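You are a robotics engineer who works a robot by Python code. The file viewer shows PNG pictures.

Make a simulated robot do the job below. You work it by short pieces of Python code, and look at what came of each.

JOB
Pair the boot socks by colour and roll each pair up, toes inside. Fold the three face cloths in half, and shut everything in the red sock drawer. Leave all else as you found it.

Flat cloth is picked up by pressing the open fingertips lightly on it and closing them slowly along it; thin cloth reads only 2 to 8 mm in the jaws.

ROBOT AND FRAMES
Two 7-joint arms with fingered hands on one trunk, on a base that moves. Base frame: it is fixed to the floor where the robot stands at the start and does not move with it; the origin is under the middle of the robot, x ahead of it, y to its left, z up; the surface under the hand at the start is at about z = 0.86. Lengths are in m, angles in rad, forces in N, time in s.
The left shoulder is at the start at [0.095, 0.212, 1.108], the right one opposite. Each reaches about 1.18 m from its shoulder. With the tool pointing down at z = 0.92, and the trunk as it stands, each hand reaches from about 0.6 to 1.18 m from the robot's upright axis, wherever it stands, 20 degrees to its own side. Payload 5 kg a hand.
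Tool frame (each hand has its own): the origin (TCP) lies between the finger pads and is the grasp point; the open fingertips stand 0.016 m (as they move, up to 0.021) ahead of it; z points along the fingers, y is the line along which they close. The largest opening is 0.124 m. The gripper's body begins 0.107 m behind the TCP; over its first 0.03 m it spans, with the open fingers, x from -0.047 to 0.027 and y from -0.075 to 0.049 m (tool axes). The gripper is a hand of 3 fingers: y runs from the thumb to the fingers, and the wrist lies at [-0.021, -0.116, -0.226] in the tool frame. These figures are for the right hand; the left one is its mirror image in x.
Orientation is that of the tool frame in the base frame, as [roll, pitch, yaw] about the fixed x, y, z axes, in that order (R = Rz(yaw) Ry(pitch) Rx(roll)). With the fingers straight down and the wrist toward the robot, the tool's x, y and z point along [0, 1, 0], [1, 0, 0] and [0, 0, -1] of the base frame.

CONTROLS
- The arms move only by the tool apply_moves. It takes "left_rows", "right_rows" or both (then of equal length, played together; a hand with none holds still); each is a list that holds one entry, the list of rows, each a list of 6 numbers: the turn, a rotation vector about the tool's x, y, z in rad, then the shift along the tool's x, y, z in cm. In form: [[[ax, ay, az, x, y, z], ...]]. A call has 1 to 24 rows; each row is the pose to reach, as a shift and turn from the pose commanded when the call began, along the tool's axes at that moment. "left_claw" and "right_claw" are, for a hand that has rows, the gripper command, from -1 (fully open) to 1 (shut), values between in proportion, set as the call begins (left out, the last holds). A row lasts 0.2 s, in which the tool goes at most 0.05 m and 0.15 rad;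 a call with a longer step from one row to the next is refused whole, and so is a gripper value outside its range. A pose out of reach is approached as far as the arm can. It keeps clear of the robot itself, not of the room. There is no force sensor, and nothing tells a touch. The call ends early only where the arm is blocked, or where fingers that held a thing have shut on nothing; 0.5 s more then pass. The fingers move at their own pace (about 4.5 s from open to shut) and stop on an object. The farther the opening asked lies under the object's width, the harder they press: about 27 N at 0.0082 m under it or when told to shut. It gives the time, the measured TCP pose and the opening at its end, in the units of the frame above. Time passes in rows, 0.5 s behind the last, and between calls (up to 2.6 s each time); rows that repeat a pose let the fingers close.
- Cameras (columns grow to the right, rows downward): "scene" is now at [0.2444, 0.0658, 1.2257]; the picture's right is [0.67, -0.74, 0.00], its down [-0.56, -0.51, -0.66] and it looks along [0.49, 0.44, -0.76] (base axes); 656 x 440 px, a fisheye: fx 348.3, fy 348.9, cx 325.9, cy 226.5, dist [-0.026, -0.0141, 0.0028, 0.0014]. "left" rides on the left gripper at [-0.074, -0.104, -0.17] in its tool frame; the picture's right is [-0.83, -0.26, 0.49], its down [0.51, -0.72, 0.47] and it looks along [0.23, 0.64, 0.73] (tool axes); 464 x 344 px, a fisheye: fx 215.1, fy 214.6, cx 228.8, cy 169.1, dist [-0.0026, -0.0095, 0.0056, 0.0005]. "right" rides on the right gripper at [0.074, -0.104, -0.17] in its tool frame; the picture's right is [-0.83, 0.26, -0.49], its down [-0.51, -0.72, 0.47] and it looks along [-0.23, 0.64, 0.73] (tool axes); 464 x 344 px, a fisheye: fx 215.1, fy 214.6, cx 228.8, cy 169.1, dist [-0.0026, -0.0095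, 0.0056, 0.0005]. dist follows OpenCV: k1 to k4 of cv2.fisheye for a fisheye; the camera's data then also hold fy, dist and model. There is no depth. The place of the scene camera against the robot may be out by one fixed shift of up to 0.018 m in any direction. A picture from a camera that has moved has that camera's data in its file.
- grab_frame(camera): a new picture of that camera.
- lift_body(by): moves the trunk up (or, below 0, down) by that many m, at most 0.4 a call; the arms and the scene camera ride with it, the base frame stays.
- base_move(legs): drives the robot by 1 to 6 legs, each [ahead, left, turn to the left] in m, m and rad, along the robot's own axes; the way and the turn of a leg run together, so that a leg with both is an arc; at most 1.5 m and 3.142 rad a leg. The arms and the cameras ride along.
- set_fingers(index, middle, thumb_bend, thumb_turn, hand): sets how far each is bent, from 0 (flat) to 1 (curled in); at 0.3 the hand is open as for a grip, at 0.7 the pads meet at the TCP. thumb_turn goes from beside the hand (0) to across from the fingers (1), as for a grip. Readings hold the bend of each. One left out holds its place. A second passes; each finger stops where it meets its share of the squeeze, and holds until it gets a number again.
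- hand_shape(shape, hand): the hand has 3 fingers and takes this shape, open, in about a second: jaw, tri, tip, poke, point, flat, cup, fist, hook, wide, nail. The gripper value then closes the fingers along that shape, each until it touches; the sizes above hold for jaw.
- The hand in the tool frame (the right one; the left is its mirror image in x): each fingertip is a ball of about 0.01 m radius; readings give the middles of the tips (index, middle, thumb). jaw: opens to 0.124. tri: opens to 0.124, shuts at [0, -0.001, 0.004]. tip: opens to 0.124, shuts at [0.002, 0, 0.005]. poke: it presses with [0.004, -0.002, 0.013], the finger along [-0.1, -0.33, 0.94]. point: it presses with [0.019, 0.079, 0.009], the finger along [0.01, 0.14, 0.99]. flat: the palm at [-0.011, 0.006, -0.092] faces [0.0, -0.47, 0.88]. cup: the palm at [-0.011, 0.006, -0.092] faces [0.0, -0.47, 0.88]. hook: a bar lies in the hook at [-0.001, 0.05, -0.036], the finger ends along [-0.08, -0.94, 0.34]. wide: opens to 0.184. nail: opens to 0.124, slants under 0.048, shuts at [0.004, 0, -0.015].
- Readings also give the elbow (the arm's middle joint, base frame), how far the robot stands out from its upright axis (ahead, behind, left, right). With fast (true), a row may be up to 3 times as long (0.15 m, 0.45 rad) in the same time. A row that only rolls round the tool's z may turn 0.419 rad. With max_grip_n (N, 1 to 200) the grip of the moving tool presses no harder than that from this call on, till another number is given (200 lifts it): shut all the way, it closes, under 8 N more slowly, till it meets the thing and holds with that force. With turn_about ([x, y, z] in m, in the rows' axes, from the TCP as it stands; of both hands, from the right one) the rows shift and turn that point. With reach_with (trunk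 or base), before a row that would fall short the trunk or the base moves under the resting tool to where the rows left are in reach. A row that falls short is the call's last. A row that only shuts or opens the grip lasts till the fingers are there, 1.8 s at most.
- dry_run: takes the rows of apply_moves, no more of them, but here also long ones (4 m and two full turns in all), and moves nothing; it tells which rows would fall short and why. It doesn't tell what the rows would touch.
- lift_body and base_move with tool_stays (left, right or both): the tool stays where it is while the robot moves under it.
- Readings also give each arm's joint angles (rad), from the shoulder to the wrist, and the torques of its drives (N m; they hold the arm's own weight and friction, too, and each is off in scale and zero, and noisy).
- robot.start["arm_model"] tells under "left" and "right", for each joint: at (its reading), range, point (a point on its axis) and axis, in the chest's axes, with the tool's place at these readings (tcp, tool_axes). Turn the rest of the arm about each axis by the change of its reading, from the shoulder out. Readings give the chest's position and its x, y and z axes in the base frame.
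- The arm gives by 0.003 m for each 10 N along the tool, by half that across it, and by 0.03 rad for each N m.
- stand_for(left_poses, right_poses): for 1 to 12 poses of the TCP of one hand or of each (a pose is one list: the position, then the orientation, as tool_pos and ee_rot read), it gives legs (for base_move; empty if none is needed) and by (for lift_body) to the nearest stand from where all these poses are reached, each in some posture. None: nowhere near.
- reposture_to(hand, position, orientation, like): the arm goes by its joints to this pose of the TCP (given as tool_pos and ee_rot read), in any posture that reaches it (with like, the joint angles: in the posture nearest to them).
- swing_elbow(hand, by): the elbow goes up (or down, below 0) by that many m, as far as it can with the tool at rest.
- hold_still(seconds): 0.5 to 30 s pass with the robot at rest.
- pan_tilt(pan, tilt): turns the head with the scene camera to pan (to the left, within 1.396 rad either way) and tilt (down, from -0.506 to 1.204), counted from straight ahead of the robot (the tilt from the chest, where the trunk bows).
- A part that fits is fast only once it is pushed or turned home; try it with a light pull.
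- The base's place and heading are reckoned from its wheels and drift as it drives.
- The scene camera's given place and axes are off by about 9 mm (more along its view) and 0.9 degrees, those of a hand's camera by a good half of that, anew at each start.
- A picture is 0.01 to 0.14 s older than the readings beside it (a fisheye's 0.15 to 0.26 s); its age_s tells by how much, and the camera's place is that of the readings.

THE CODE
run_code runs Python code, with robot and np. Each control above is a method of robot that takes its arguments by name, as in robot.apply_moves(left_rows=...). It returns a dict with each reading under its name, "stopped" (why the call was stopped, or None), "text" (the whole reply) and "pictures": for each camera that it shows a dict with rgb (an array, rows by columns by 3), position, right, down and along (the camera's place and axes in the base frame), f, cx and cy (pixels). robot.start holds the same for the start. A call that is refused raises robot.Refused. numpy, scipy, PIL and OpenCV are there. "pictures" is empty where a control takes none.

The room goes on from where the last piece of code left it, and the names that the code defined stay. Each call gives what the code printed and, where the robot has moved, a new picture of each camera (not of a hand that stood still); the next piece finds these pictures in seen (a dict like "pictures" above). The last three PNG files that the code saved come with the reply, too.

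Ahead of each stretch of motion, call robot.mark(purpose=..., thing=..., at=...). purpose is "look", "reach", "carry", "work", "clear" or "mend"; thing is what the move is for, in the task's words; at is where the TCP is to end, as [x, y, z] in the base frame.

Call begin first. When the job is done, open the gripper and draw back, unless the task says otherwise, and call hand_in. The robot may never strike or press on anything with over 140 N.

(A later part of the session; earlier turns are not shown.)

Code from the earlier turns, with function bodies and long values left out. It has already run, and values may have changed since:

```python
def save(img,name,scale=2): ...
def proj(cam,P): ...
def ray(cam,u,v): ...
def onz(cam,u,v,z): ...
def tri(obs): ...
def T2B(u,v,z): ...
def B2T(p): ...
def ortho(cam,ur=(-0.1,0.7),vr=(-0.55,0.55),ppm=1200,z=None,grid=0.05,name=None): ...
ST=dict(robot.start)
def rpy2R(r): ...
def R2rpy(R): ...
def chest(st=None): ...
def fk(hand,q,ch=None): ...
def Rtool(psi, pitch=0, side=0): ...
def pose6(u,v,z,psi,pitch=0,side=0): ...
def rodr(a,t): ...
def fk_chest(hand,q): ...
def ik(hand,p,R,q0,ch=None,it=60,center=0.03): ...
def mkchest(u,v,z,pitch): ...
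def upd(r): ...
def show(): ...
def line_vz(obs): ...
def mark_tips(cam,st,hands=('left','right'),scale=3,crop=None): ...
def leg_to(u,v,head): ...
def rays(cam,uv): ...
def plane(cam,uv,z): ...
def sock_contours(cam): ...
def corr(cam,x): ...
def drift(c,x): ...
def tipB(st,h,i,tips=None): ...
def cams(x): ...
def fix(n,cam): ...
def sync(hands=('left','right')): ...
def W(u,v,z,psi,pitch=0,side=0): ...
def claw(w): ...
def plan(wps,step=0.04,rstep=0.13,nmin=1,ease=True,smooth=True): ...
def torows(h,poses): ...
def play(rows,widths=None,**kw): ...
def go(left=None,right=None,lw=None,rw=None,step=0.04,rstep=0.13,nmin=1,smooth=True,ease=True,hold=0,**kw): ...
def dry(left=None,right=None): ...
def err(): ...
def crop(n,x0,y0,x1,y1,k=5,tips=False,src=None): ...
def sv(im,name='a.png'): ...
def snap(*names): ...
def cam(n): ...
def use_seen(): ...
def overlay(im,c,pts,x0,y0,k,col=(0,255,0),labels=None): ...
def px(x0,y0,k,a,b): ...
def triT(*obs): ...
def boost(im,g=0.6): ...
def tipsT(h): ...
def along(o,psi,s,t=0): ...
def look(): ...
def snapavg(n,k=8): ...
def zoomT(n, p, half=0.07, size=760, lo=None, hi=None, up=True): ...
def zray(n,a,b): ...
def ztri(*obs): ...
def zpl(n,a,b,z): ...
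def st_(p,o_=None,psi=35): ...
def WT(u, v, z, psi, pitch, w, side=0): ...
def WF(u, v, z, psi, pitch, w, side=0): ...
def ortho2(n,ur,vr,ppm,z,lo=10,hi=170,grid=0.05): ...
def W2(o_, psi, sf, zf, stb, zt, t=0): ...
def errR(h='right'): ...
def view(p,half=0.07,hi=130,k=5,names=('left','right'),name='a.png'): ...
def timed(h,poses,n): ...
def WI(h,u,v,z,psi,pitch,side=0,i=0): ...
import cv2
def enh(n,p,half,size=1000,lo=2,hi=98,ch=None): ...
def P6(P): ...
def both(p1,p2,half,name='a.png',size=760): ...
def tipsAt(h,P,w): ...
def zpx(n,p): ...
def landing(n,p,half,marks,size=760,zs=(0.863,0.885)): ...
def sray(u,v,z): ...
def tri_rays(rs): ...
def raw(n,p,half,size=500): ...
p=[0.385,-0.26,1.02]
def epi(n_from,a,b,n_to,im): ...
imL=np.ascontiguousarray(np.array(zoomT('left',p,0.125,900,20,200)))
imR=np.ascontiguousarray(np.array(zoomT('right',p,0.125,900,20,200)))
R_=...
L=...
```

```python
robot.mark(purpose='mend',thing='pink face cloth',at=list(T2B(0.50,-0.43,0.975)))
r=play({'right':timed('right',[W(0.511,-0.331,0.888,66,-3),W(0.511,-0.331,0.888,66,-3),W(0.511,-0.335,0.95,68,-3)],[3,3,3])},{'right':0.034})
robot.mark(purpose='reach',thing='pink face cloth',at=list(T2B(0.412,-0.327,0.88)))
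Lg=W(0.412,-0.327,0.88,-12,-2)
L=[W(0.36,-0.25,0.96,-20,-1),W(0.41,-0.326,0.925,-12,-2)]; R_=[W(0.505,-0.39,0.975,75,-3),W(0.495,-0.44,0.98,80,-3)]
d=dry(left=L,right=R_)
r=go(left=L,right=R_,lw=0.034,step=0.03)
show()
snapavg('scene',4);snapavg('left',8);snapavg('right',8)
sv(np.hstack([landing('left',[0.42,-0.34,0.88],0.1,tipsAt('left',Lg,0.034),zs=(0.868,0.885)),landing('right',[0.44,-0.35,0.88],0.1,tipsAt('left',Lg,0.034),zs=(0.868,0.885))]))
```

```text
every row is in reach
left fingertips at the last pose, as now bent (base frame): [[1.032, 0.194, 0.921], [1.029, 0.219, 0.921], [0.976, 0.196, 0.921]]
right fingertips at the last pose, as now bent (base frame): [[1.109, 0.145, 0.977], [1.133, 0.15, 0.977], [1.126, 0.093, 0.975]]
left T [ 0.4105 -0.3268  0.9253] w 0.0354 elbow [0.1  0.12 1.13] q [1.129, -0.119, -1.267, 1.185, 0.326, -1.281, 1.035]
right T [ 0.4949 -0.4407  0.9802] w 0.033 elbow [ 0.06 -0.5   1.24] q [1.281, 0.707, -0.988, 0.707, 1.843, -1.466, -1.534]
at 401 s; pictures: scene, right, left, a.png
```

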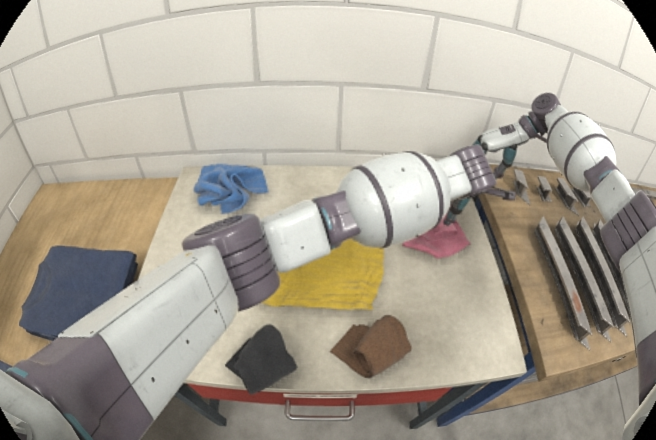

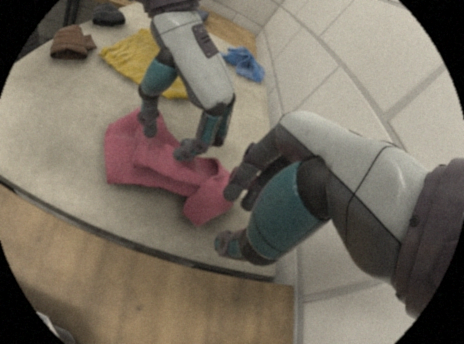

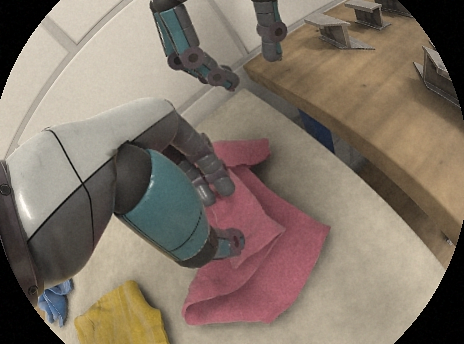

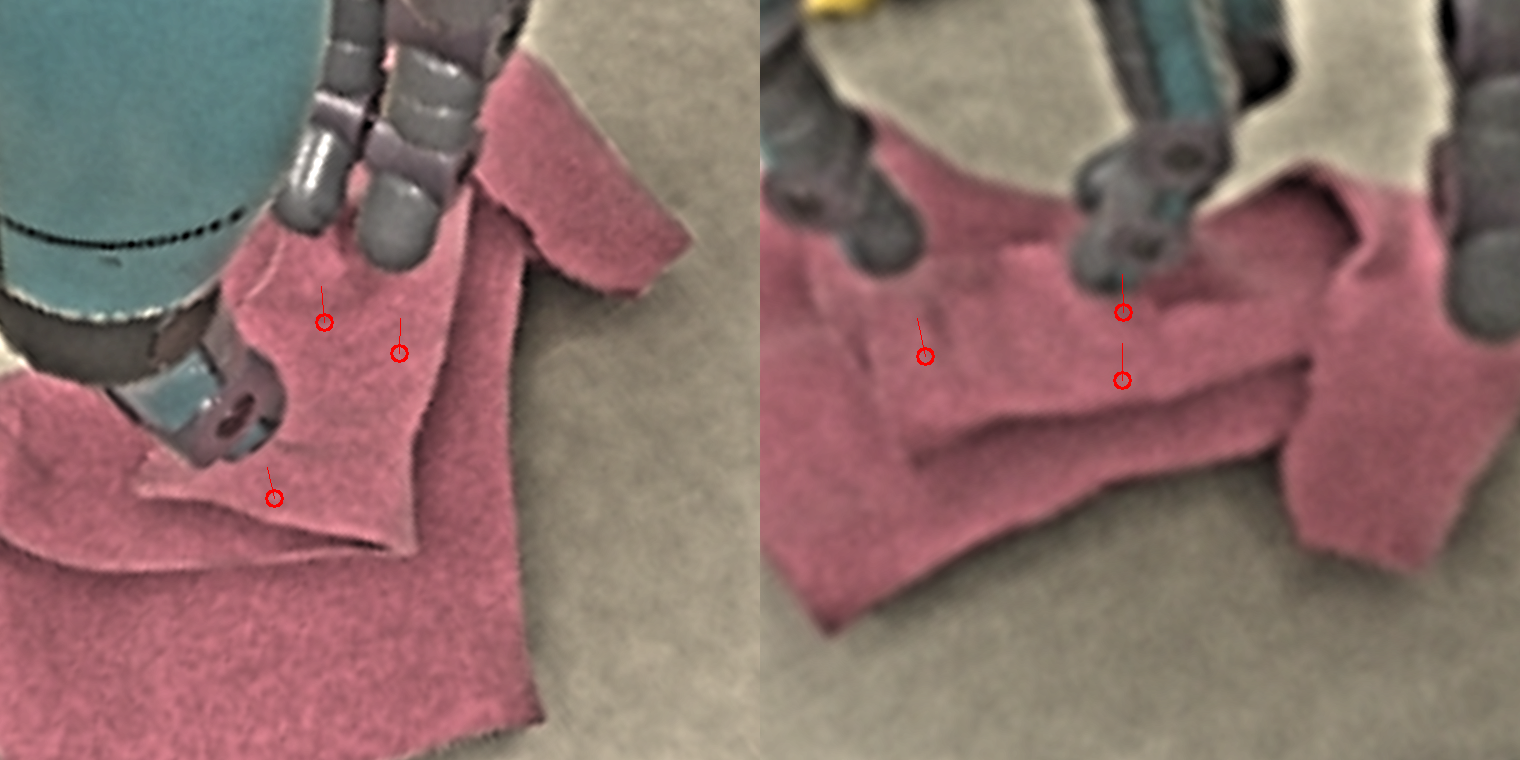

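```python
Lg=W(0.413,-0.322,0.881,-12,-2)
r=go(left=[Lg],step=0.014)
show(); print(tipsT('left'))
snapavg('left',4);snapavg('right',4)
both([0.41,-0.32,0.875],[0.41,-0.32,0.875],0.07)
```

```text
left T [ 0.4128 -0.3236  0.8876] w 0.0357 elbow [0.11 0.12 1.15] q [1.194, -0.103, -1.443, 1.129, 0.421, -1.175, 1.152]
right T [ 0.4934 -0.4405  0.9805] w 0.033 elbow [ 0.06 -0.5   1.24] q [1.279, 0.703, -0.988, 0.702, 1.843, -1.466, -1.536]
[array([ 0.4369, -0.3374,  0.8839]), array([ 0.4423, -0.3132,  0.8849]), array([ 0.386 , -0.3178,  0.8837])]
at 403 s; pictures: scene, left, a.png
```

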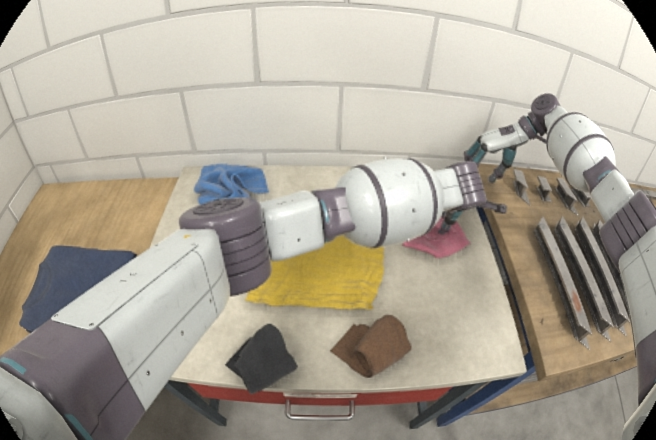

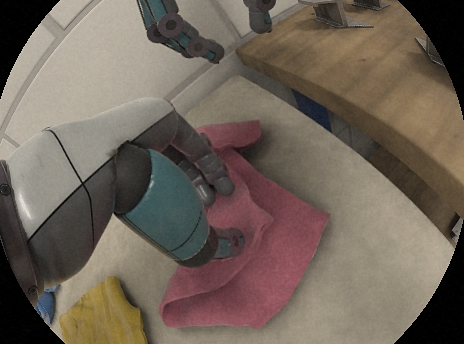

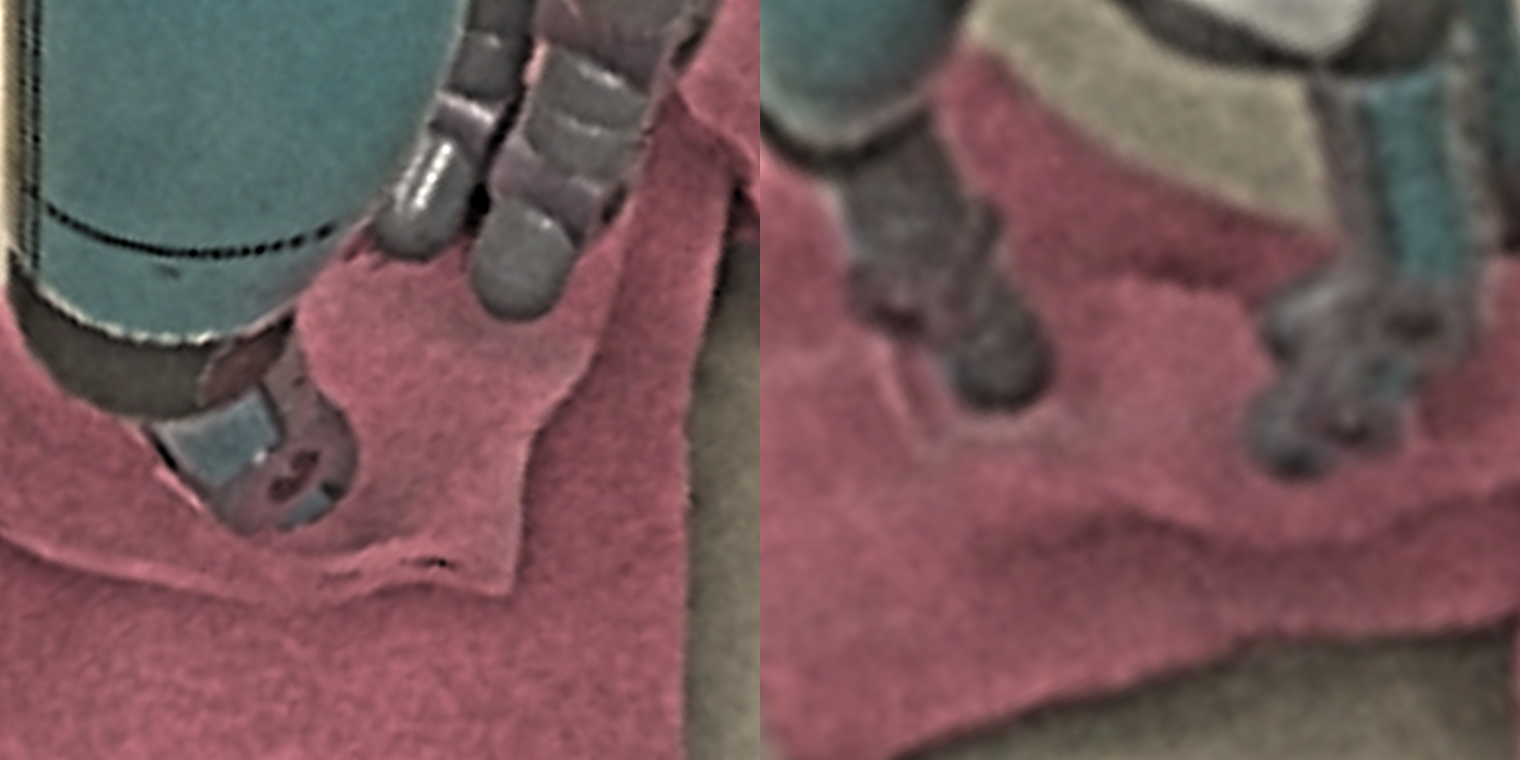

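```python
robot.mark(purpose='work',thing='pink face cloth',at=list(T2B(0.405,-0.315,0.945)))
r=play({'left':timed('left',[W(0.413,-0.3225,0.8855,-12,-2),W(0.413,-0.3225,0.8865,-12,-2),W(0.413,-0.3225,0.8865,-12,-2),W(0.408,-0.32,0.945,-15,-2)],[1,4,4,4])},{'left':0})
show(); print(tipsT('left'))
snapavg('left',6);snapavg('right',6)
both([0.42,-0.33,0.9],[0.43,-0.33,0.9],0.11)
```

```text
left T [ 0.4078 -0.3208  0.9453] w 0.0 elbow [0.14 0.15 1.2 ] q [1.314, -0.056, -1.504, 1.241, 0.557, -1.206, 1.164]
right T [ 0.4947 -0.4408  0.9804] w 0.033 elbow [ 0.06 -0.5   1.24] q [1.281, 0.705, -0.988, 0.705, 1.843, -1.468, -1.534]
[array([ 0.4063, -0.3314,  0.9403]), array([ 0.4153, -0.3076,  0.9425]), array([ 0.3952, -0.317 ,  0.9403])]
at 406 s; pictures: scene, left, a.png
```

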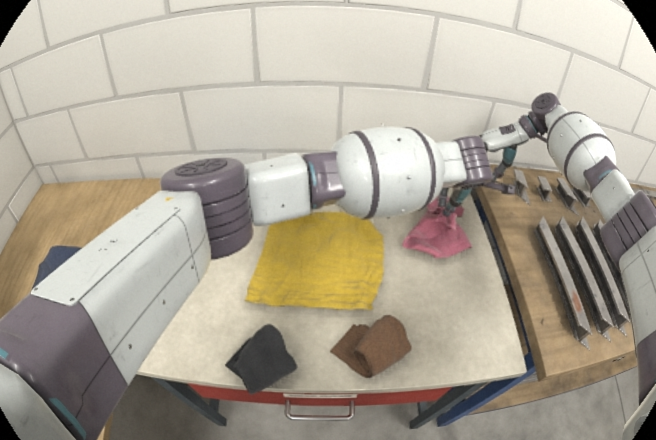

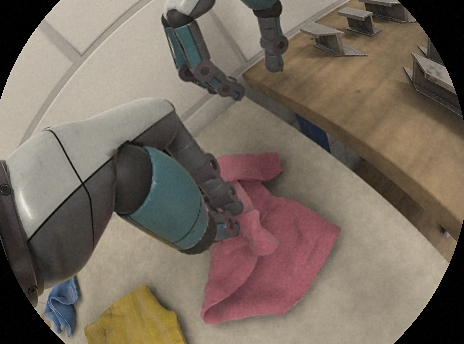

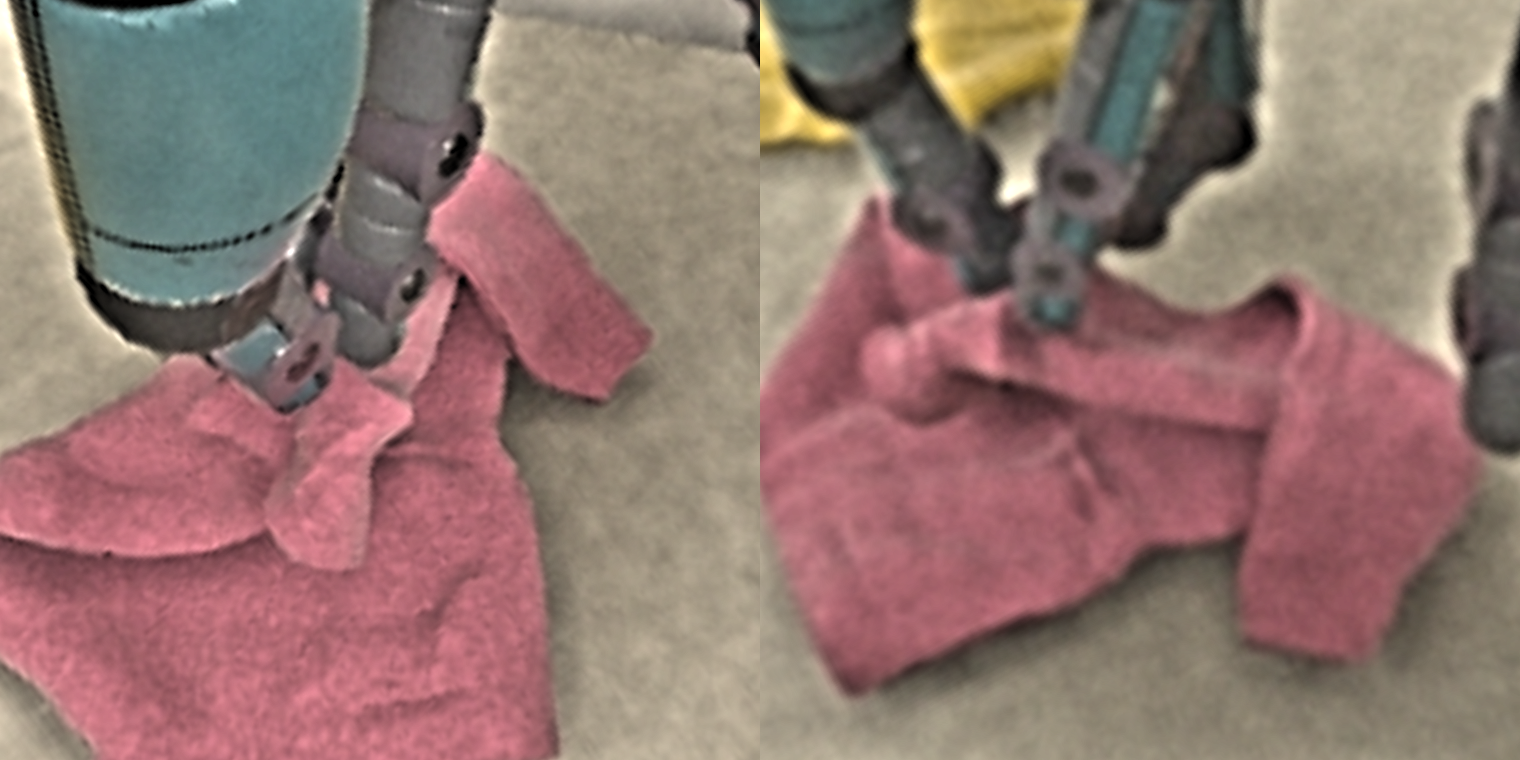

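```python
robot.mark(purpose='work',thing='pink face cloth',at=list(T2B(0.315,-0.245,0.96)))
r=go(left=[W(0.315,-0.245,0.96,-38,-3)],step=0.02)
show()
snapavg('scene',4);snapavg('left',8);snapavg('right',8)
both([0.40,-0.32,0.88],[0.40,-0.32,0.88],0.12,size=850)
```

```text
left T [ 0.3152 -0.2446  0.9607] w 0.0 elbow [0.14 0.28 1.2 ] q [1.321, 0.23, -1.543, 1.677, 0.658, -1.084, 0.925]
right T [ 0.4948 -0.4409  0.9796] w 0.033 elbow [ 0.06 -0.5   1.24] q [1.279, 0.705, -0.988, 0.703, 1.843, -1.466, -1.534]
at 409 s; pictures: scene, left, a.png
```

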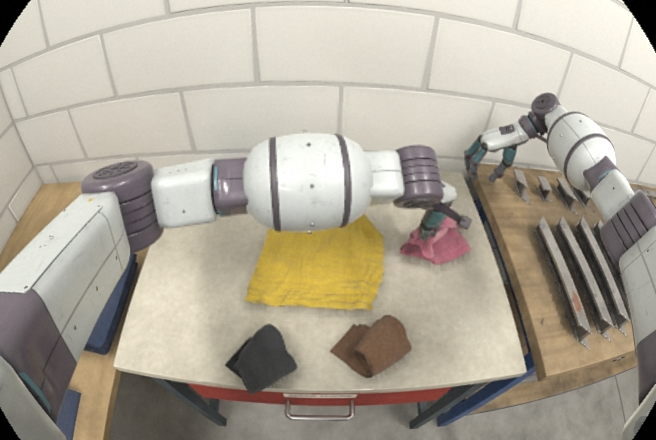

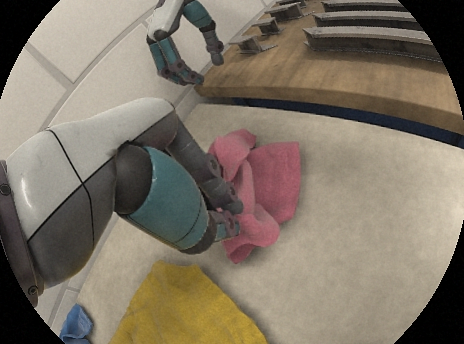

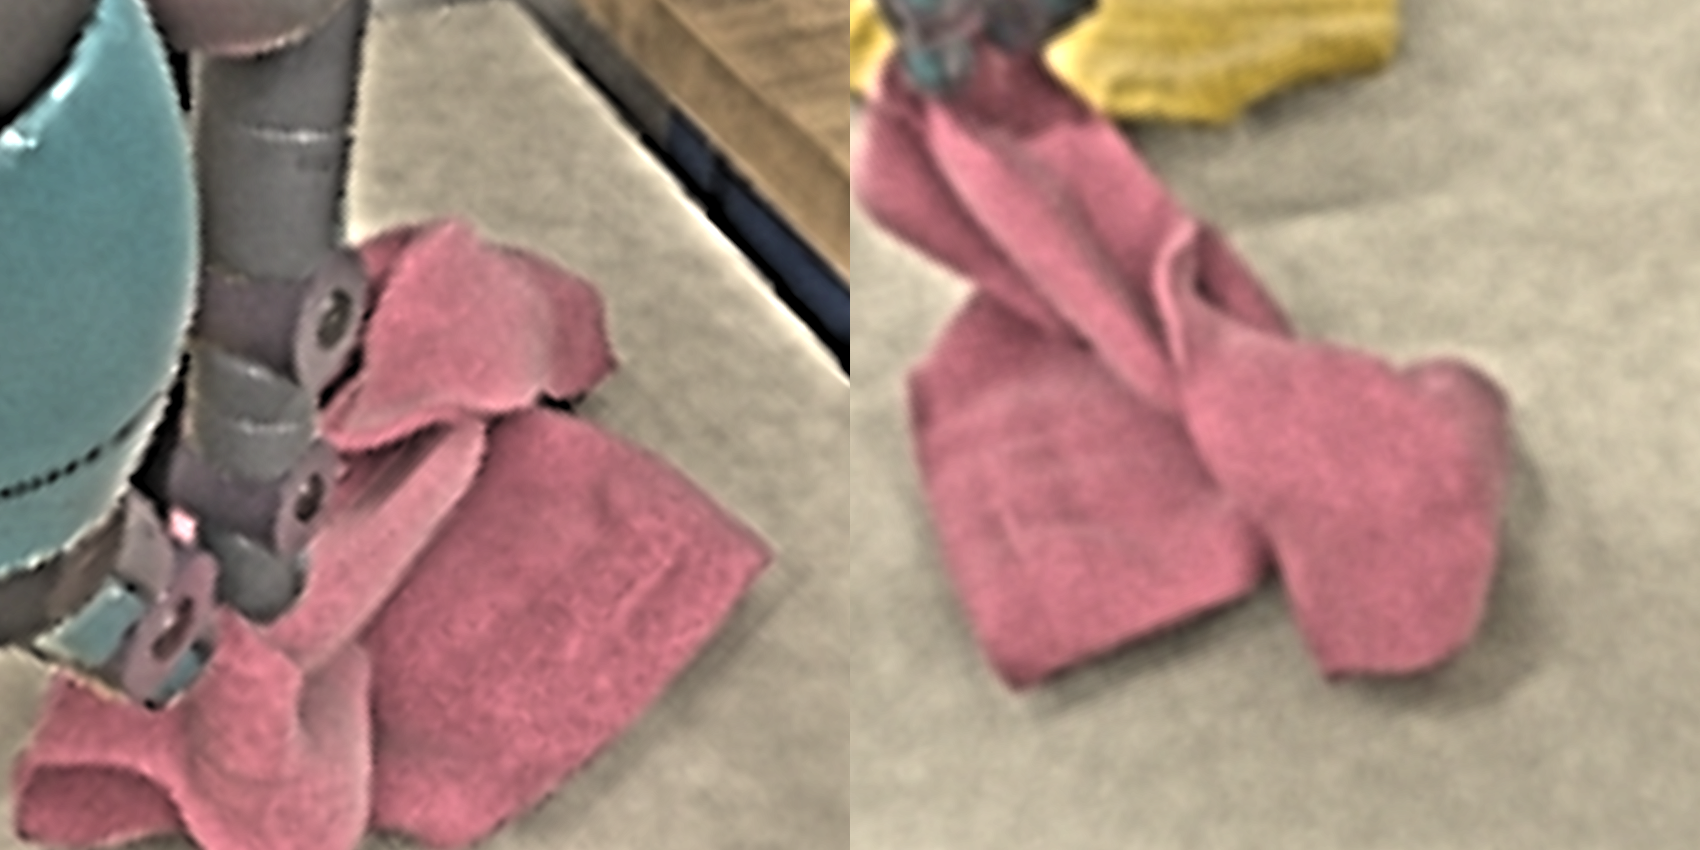

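```python
print('P2',ztri(('left',617,365),('right',478,678)))
print('edge',ztri(('left',540,398),('right',395,510)))
print('edge2',ztri(('left',325,435),('right',330,232)))
print('fold',ztri(('left',600,295),('right',620,640)))
print('arch',ztri(('left',450,222),('right',590,365)))
for z in (0.865,0.88,0.895): print(z,zpl('right',478,678,z),zpl('right',420,540,z),zpl('right',620,640,z),zpl('right',650,420,z))
```

```text
P2 (array([ 0.414, -0.391,  0.866]), [0.0009, 0.0009])
edge (array([ 0.392, -0.352,  0.885]), [0.0007, 0.0007])
edge2 (array([ 0.373, -0.283,  0.918]), [0.0012, 0.0012])
fold (array([ 0.443, -0.392,  0.877]), [0.0066, 0.0066])
arch (array([ 0.438, -0.34 ,  0.922]), [0.0039, 0.0039])
0.865 [ 0.413 -0.391  0.865] [ 0.398 -0.349  0.865] [ 0.451 -0.38   0.865] [ 0.467 -0.306  0.865]
0.88 [ 0.412 -0.399  0.88 ] [ 0.399 -0.359  0.88 ] [ 0.448 -0.389  0.88 ] [ 0.464 -0.318  0.88 ]
0.895 [ 0.412 -0.407  0.895] [ 0.399 -0.369  0.895] [ 0.445 -0.397  0.895] [ 0.46  -0.331  0.895]
at 409 s; pictures: none, as the robot has not moved
```

```python
robot.mark(purpose='reach',thing='pink face cloth',at=list(T2B(0.421,-0.352,0.882)))
Rg=W(0.421,-0.352,0.882,92,-11)
R_=[W(0.44,-0.385,0.96,88,-6),W(0.421,-0.353,0.925,92,-11),Rg]
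L=[W(0.315,-0.245,0.96,-55,-3),W(0.315,-0.245,0.96,-70,-3),W(0.315,-0.245,0.96,-72,-3)]
d=dry(left=L,right=R_)
r=go(left=L,right=R_,rw=0.028,step=0.018)
show(); print(tipsT('right'))
snapavg('left',6);snapavg('right',6)
both([0.42,-0.35,0.88],[0.42,-0.35,0.88],0.07)
```

```text
every row is in reach
left fingertips at the last pose, as now bent (base frame): [[0.88, 0.236, 0.955], [0.901, 0.251, 0.958], [0.879, 0.255, 0.955]]
right fingertips at the last pose, as now bent (base frame): [[1.004, 0.2, 0.882], [1.027, 0.21, 0.883], [1.032, 0.154, 0.873]]
left T [ 0.3154 -0.2449  0.9605] w 0.0 elbow [0.15 0.3  1.24] q [1.408, 0.258, -1.604, 1.548, 1.236, -0.761, 0.082]
right T [ 0.4207 -0.3525  0.8841] w 0.0275 elbow [ 0.01 -0.51  1.17] q [1.058, 0.728, -0.944, 0.92, 1.957, -1.433, -1.66]
[array([ 0.412 , -0.3279,  0.8849]), array([ 0.4364, -0.3278,  0.884 ]), array([ 0.4217, -0.3761,  0.8762])]
at 411 s; pictures: scene, right, left, a.png
```

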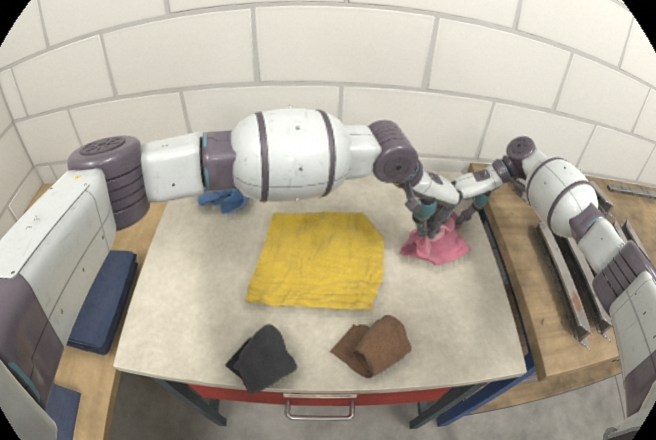

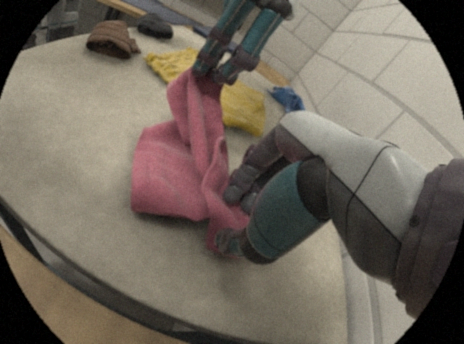

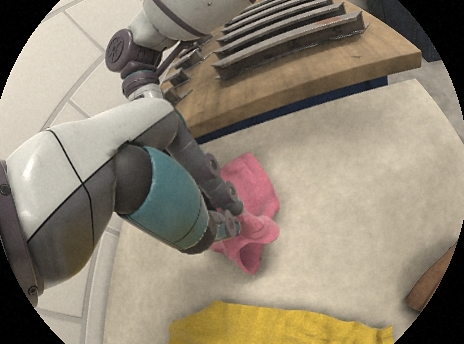

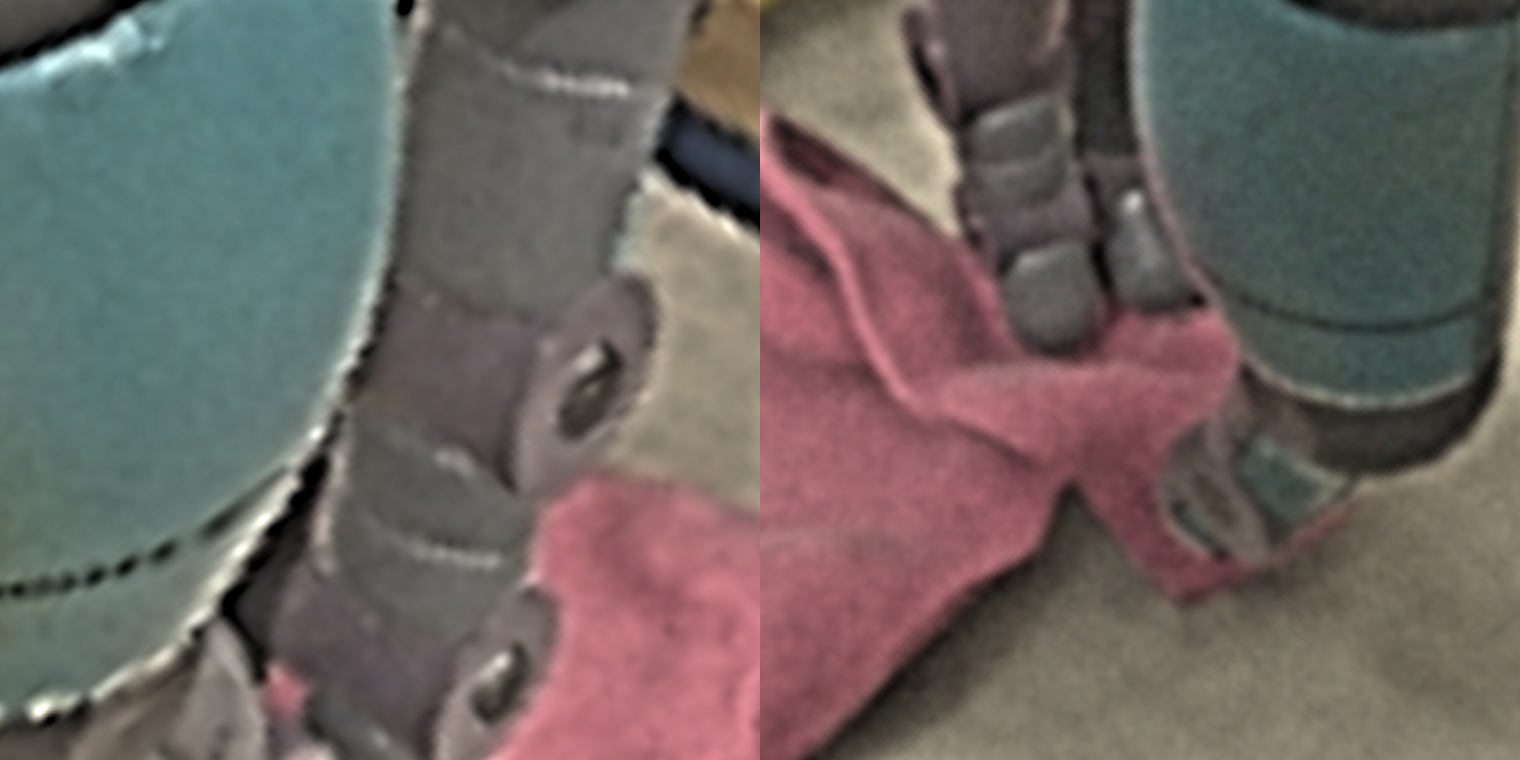

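```python
robot.mark(purpose='work',thing='pink face cloth',at=list(T2B(0.40,-0.385,1.0)))
r=play({'right':timed('right',[W(0.421,-0.3535,0.880,92,-11),W(0.421,-0.3535,0.880,92,-11)],[5,3])},{'right':0})
print(tipsT('right'),ST['right_grip_width'])
R_=[W(0.421,-0.36,0.93,92,-8),W(0.405,-0.38,1.02,92,-5),W(0.40,-0.385,1.12,90,-5)]
L=[W(0.32,-0.238,0.98,-72,-3),W(0.36,-0.222,1.04,-78,-4),W(0.39,-0.215,1.12,-85,-5)]
d=dry(left=L,right=R_)
r=go(left=L,right=R_,step=0.025)
show()
snapavg('scene',4);snapavg('left',4);snapavg('right',4)
p=[0.40,-0.30,1.0]
sv(np.hstack([enh('left',p,0.19,640),enh('scene',p,0.19,640),enh('right',p,0.19,640)]))
```

```text
[array([ 0.4136, -0.3472,  0.8771]), array([ 0.437 , -0.3459,  0.8785]), array([ 0.4217, -0.3669,  0.8738])] 0.0
every row is in reach
left fingertips at the last pose, as now bent (base frame): [[0.94, 0.291, 1.115], [0.963, 0.301, 1.118], [0.942, 0.31, 1.115]]
right fingertips at the last pose, as now bent (base frame): [[1.005, 0.144, 1.115], [1.026, 0.153, 1.116], [1.019, 0.128, 1.114]]
left T [ 0.3901 -0.215   1.1209] w 0.0 elbow [0.17 0.3  1.31] q [1.539, 0.257, -1.415, 1.368, 1.707, -0.979, -0.471]
right T [ 0.3996 -0.3859  1.1198] w 0.0 elbow [-0.01 -0.58  1.27] q [1.265, 0.93, -0.93, 1.26, 1.95, -1.566, -1.292]
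at 420 s; pictures: scene, right, left, a.png
```

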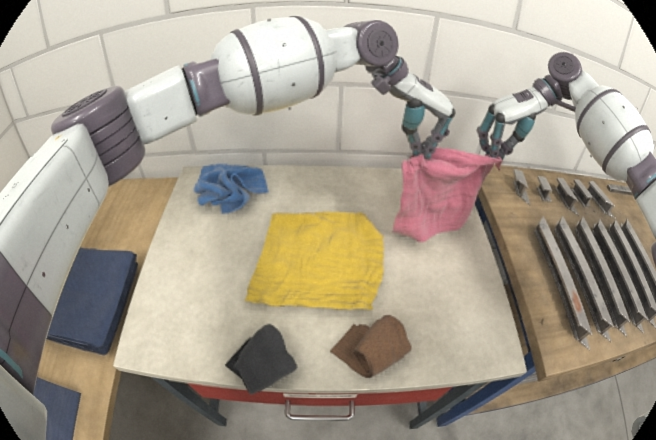

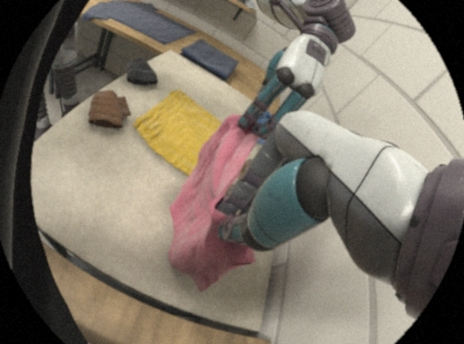

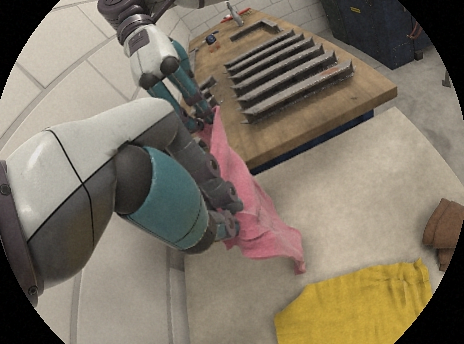

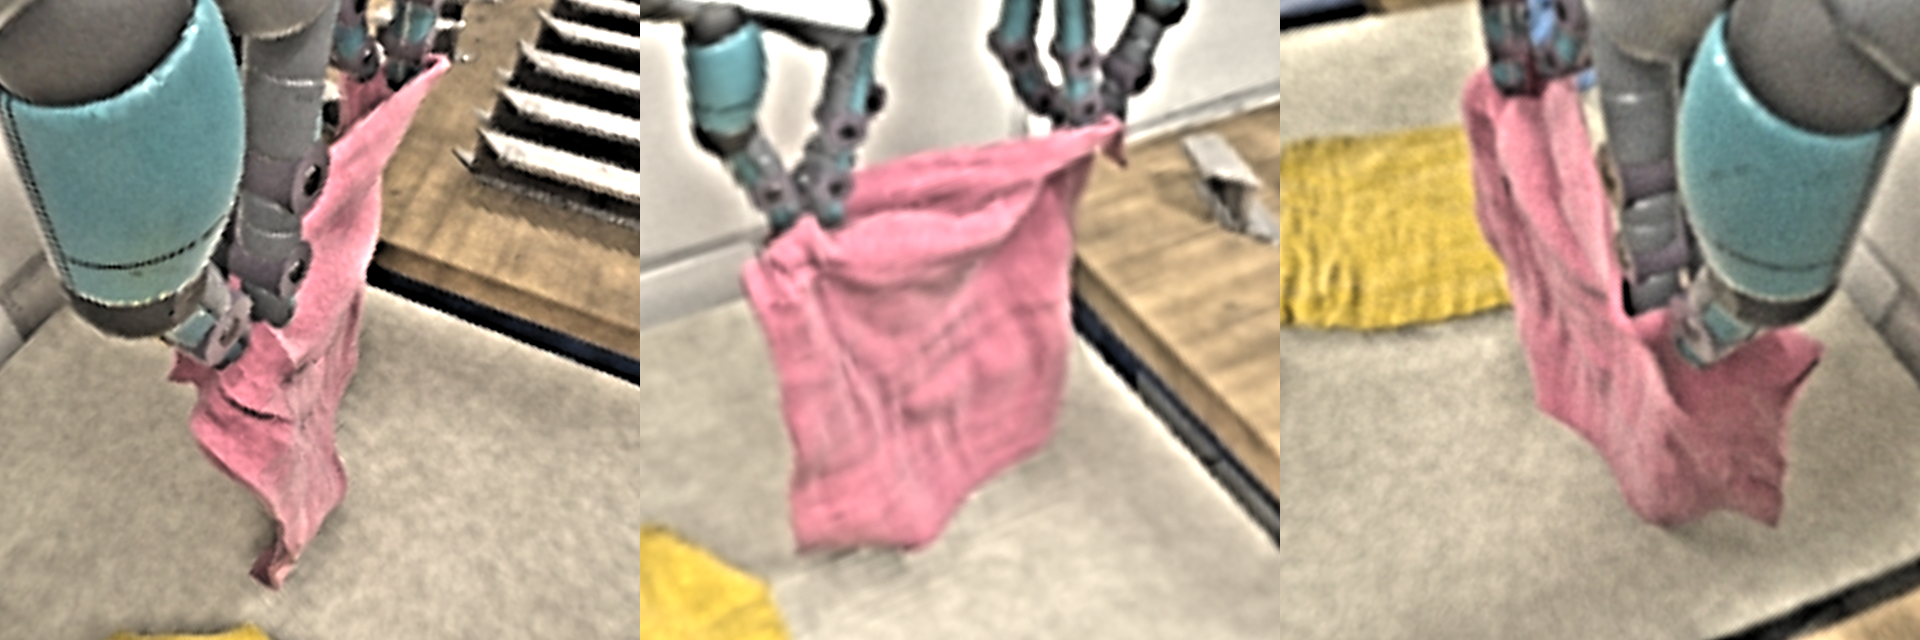

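```python
robot.mark(purpose='work',thing='pink face cloth',at=list(T2B(0.45,-0.39,1.16)))
r=go(left=[W(0.445,-0.21,1.16,-84,-8)],right=[W(0.445,-0.392,1.16,88,-8)],step=0.02)
show()
```

```text
left T [ 0.4458 -0.211   1.1612] w 0.0 elbow [0.17 0.28 1.32] q [1.571, 0.211, -1.353, 1.199, 1.791, -1.023, -0.595]
right T [ 0.445  -0.3916  1.1603] w 0.0 elbow [ 0.03 -0.55  1.28] q [1.368, 0.846, -0.93, 1.072, 1.963, -1.625, -1.314]
at 422 s; pictures: scene, right, left
```

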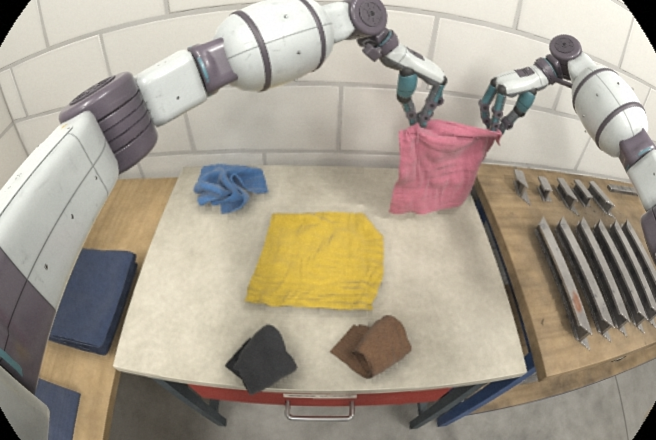

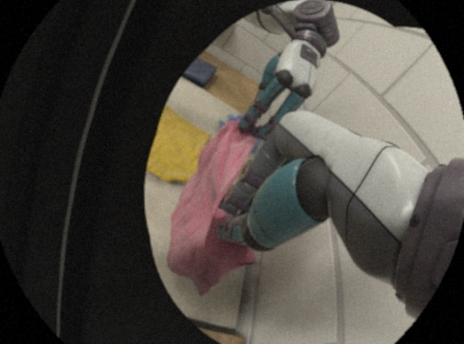

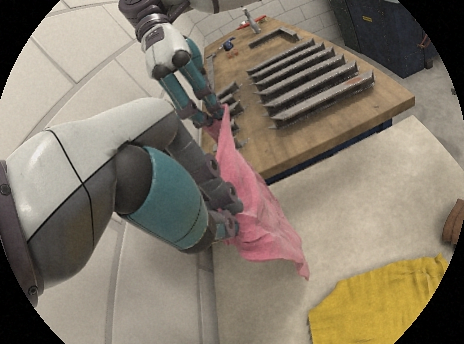

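```python
snapavg('scene',8);snapavg('left',8);snapavg('right',8)
p=[0.45,-0.30,1.03]
sv(np.hstack([enh('left',p,0.17,640),enh('scene',p,0.17,640),enh('right',p,0.17,640)]))
```

```text
at 425 s; pictures: a.png
```

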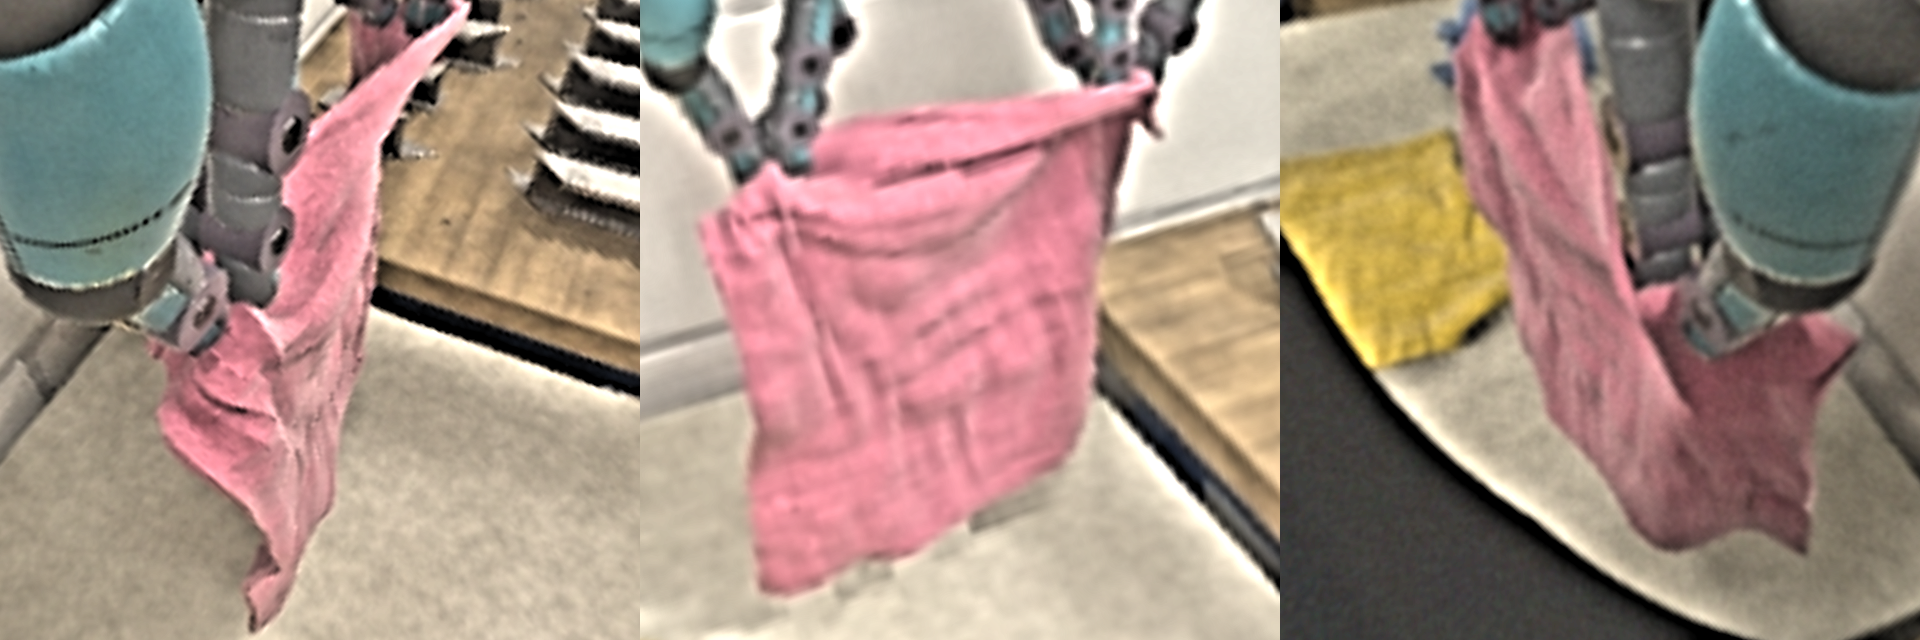

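```python
robot.mark(purpose='work',thing='pink face cloth',at=list(T2B(0.19,-0.392,0.88)))
path=[(0.472,1.125),(0.435,1.07),(0.37,1.01),(0.295,0.95),(0.235,0.905),(0.185,0.882)]
L=[W(u,-0.211,z,-86,-5) for u,z in path]; R_=[W(u,-0.392,z,86,-5) for u,z in path]
d=dry(left=L,right=R_)
r=go(left=L,right=R_,step=0.025)
show()
snapavg('scene',4);snapavg('left',4);snapavg('right',4)
both([0.24,-0.24,0.87],[0.24,-0.36,0.87],0.14)
sv(ortho2('scene',(0.1,0.55),(-0.47,0.0),2000,0.865,10,240),'b.png')
```

```text
every row is in reach
left fingertips at the last pose, as now bent (base frame): [[0.744, 0.227, 0.878], [0.769, 0.235, 0.88], [0.749, 0.245, 0.877]]
right fingertips at the last pose, as now bent (base frame): [[0.805, 0.067, 0.877], [0.827, 0.072, 0.878], [0.819, 0.048, 0.876]]
left T [ 0.1863 -0.211   0.8842] w 0.0 elbow [0.11 0.35 1.18] q [1.257, 0.379, -1.649, 1.775, 1.164, -0.693, -0.082]
right T [ 0.1864 -0.3922  0.8829] w 0.0 elbow [-0.2  -0.66  1.25] q [0.695, 1.283, -0.963, 1.73, 2.028, -1.011, -1.436]
at 429 s; pictures: scene, right, left, a.png, b.png
```

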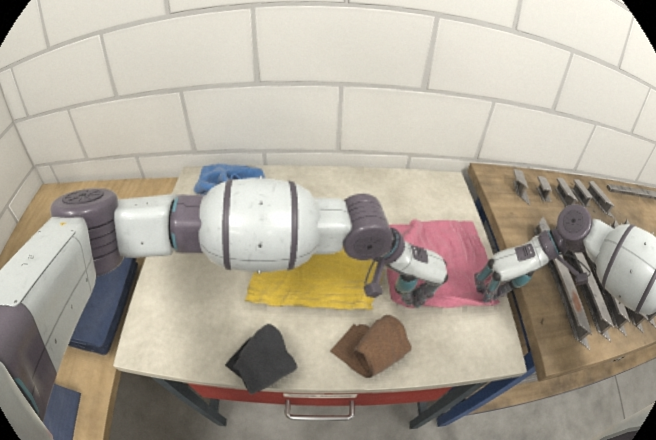

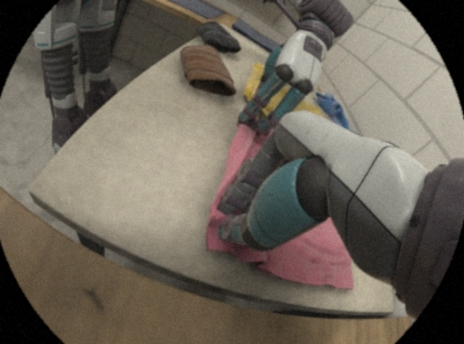

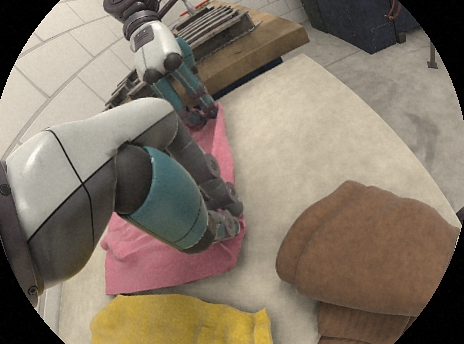

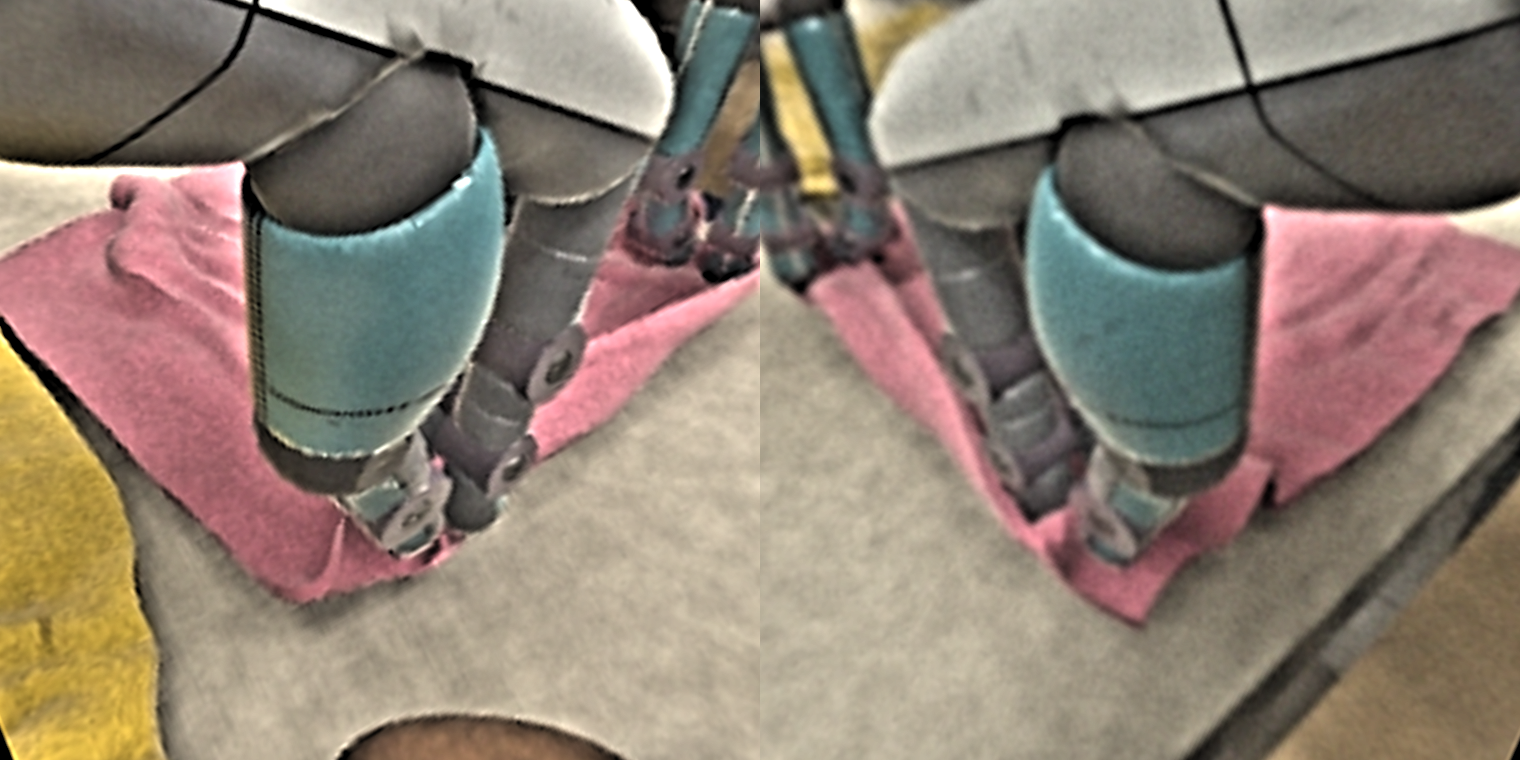

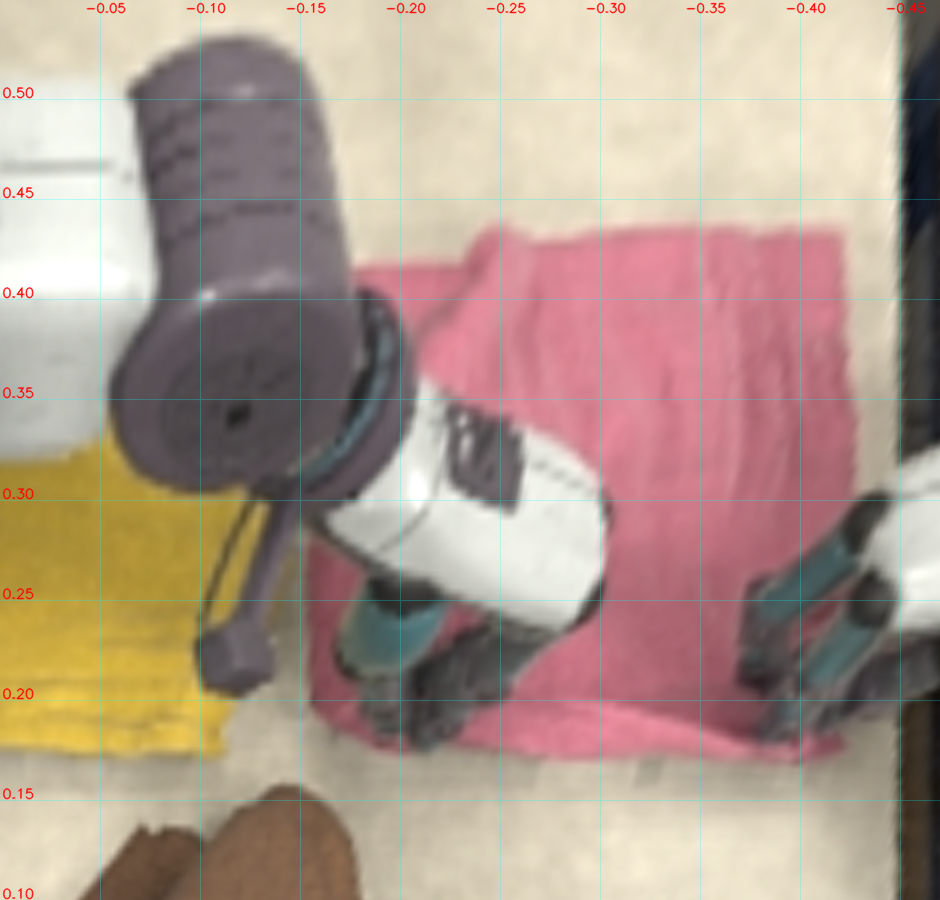

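```python
for s in (30,-30):
    Rm=Rtool(-86,-5,s); print(s, (B2T(T2B(0,0,0)+Rm[:,2])).round(2))
```

```text
30 [ 0.5  -0.04 -0.86]
-30 [-0.49 -0.11 -0.86]
at 429 s; pictures: none, as the robot has not moved
```

```python
robot.mark(purpose='clear',thing='pink face cloth',at=list(T2B(0.15,-0.2,0.95)))
L=[W(0.172,-0.214,0.902,-86,-5,30),W(0.158,-0.216,0.905,-86,-5,55)]; R_=[W(0.183,-0.392,0.878,86,-4),W(0.18,-0.392,0.875,86,-2)]
d=dry(left=L,right=R_)
r=go(left=L,right=R_,step=0.012)
r=play({'left':timed('left',[W(0.153,-0.205,0.905,-86,-5,55),W(0.15,-0.2,0.955,-84,-5,45)],[6,4]),
        'right':timed('right',[W(0.18,-0.409,0.875,86,-2),W(0.183,-0.409,0.94,86,-2)],[6,4])},{'left':0.034,'right':0.034})
show()
snapavg('scene',4);snapavg('left',4);snapavg('right',4)
both([0.2,-0.24,0.87],[0.2,-0.33,0.87],0.14)
sv(ortho2('scene',(0.1,0.55),(-0.47,0.0),2000,0.865,10,240),'b.png')
```

```text
every row is in reach
left fingertips at the last pose, as now bent (base frame): [[0.728, 0.216, 0.895], [0.741, 0.22, 0.917], [0.727, 0.233, 0.903]]
right fingertips at the last pose, as now bent (base frame): [[0.799, 0.063, 0.869], [0.823, 0.07, 0.87], [0.813, 0.045, 0.87]]
left T [ 0.1498 -0.1996  0.956 ] w 0.036 elbow [0.06 0.35 1.1 ] q [1.056, 0.375, -1.637, 2.183, -0.028, -1.183, 0.241]
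right T [ 0.1821 -0.4097  0.9402] w 0.0347 elbow [-0.21 -0.67  1.28] q [0.735, 1.353, -0.925, 1.801, 2.005, -1.07, -1.351]
at 434 s; pictures: scene, right, left, a.png, b.png
```

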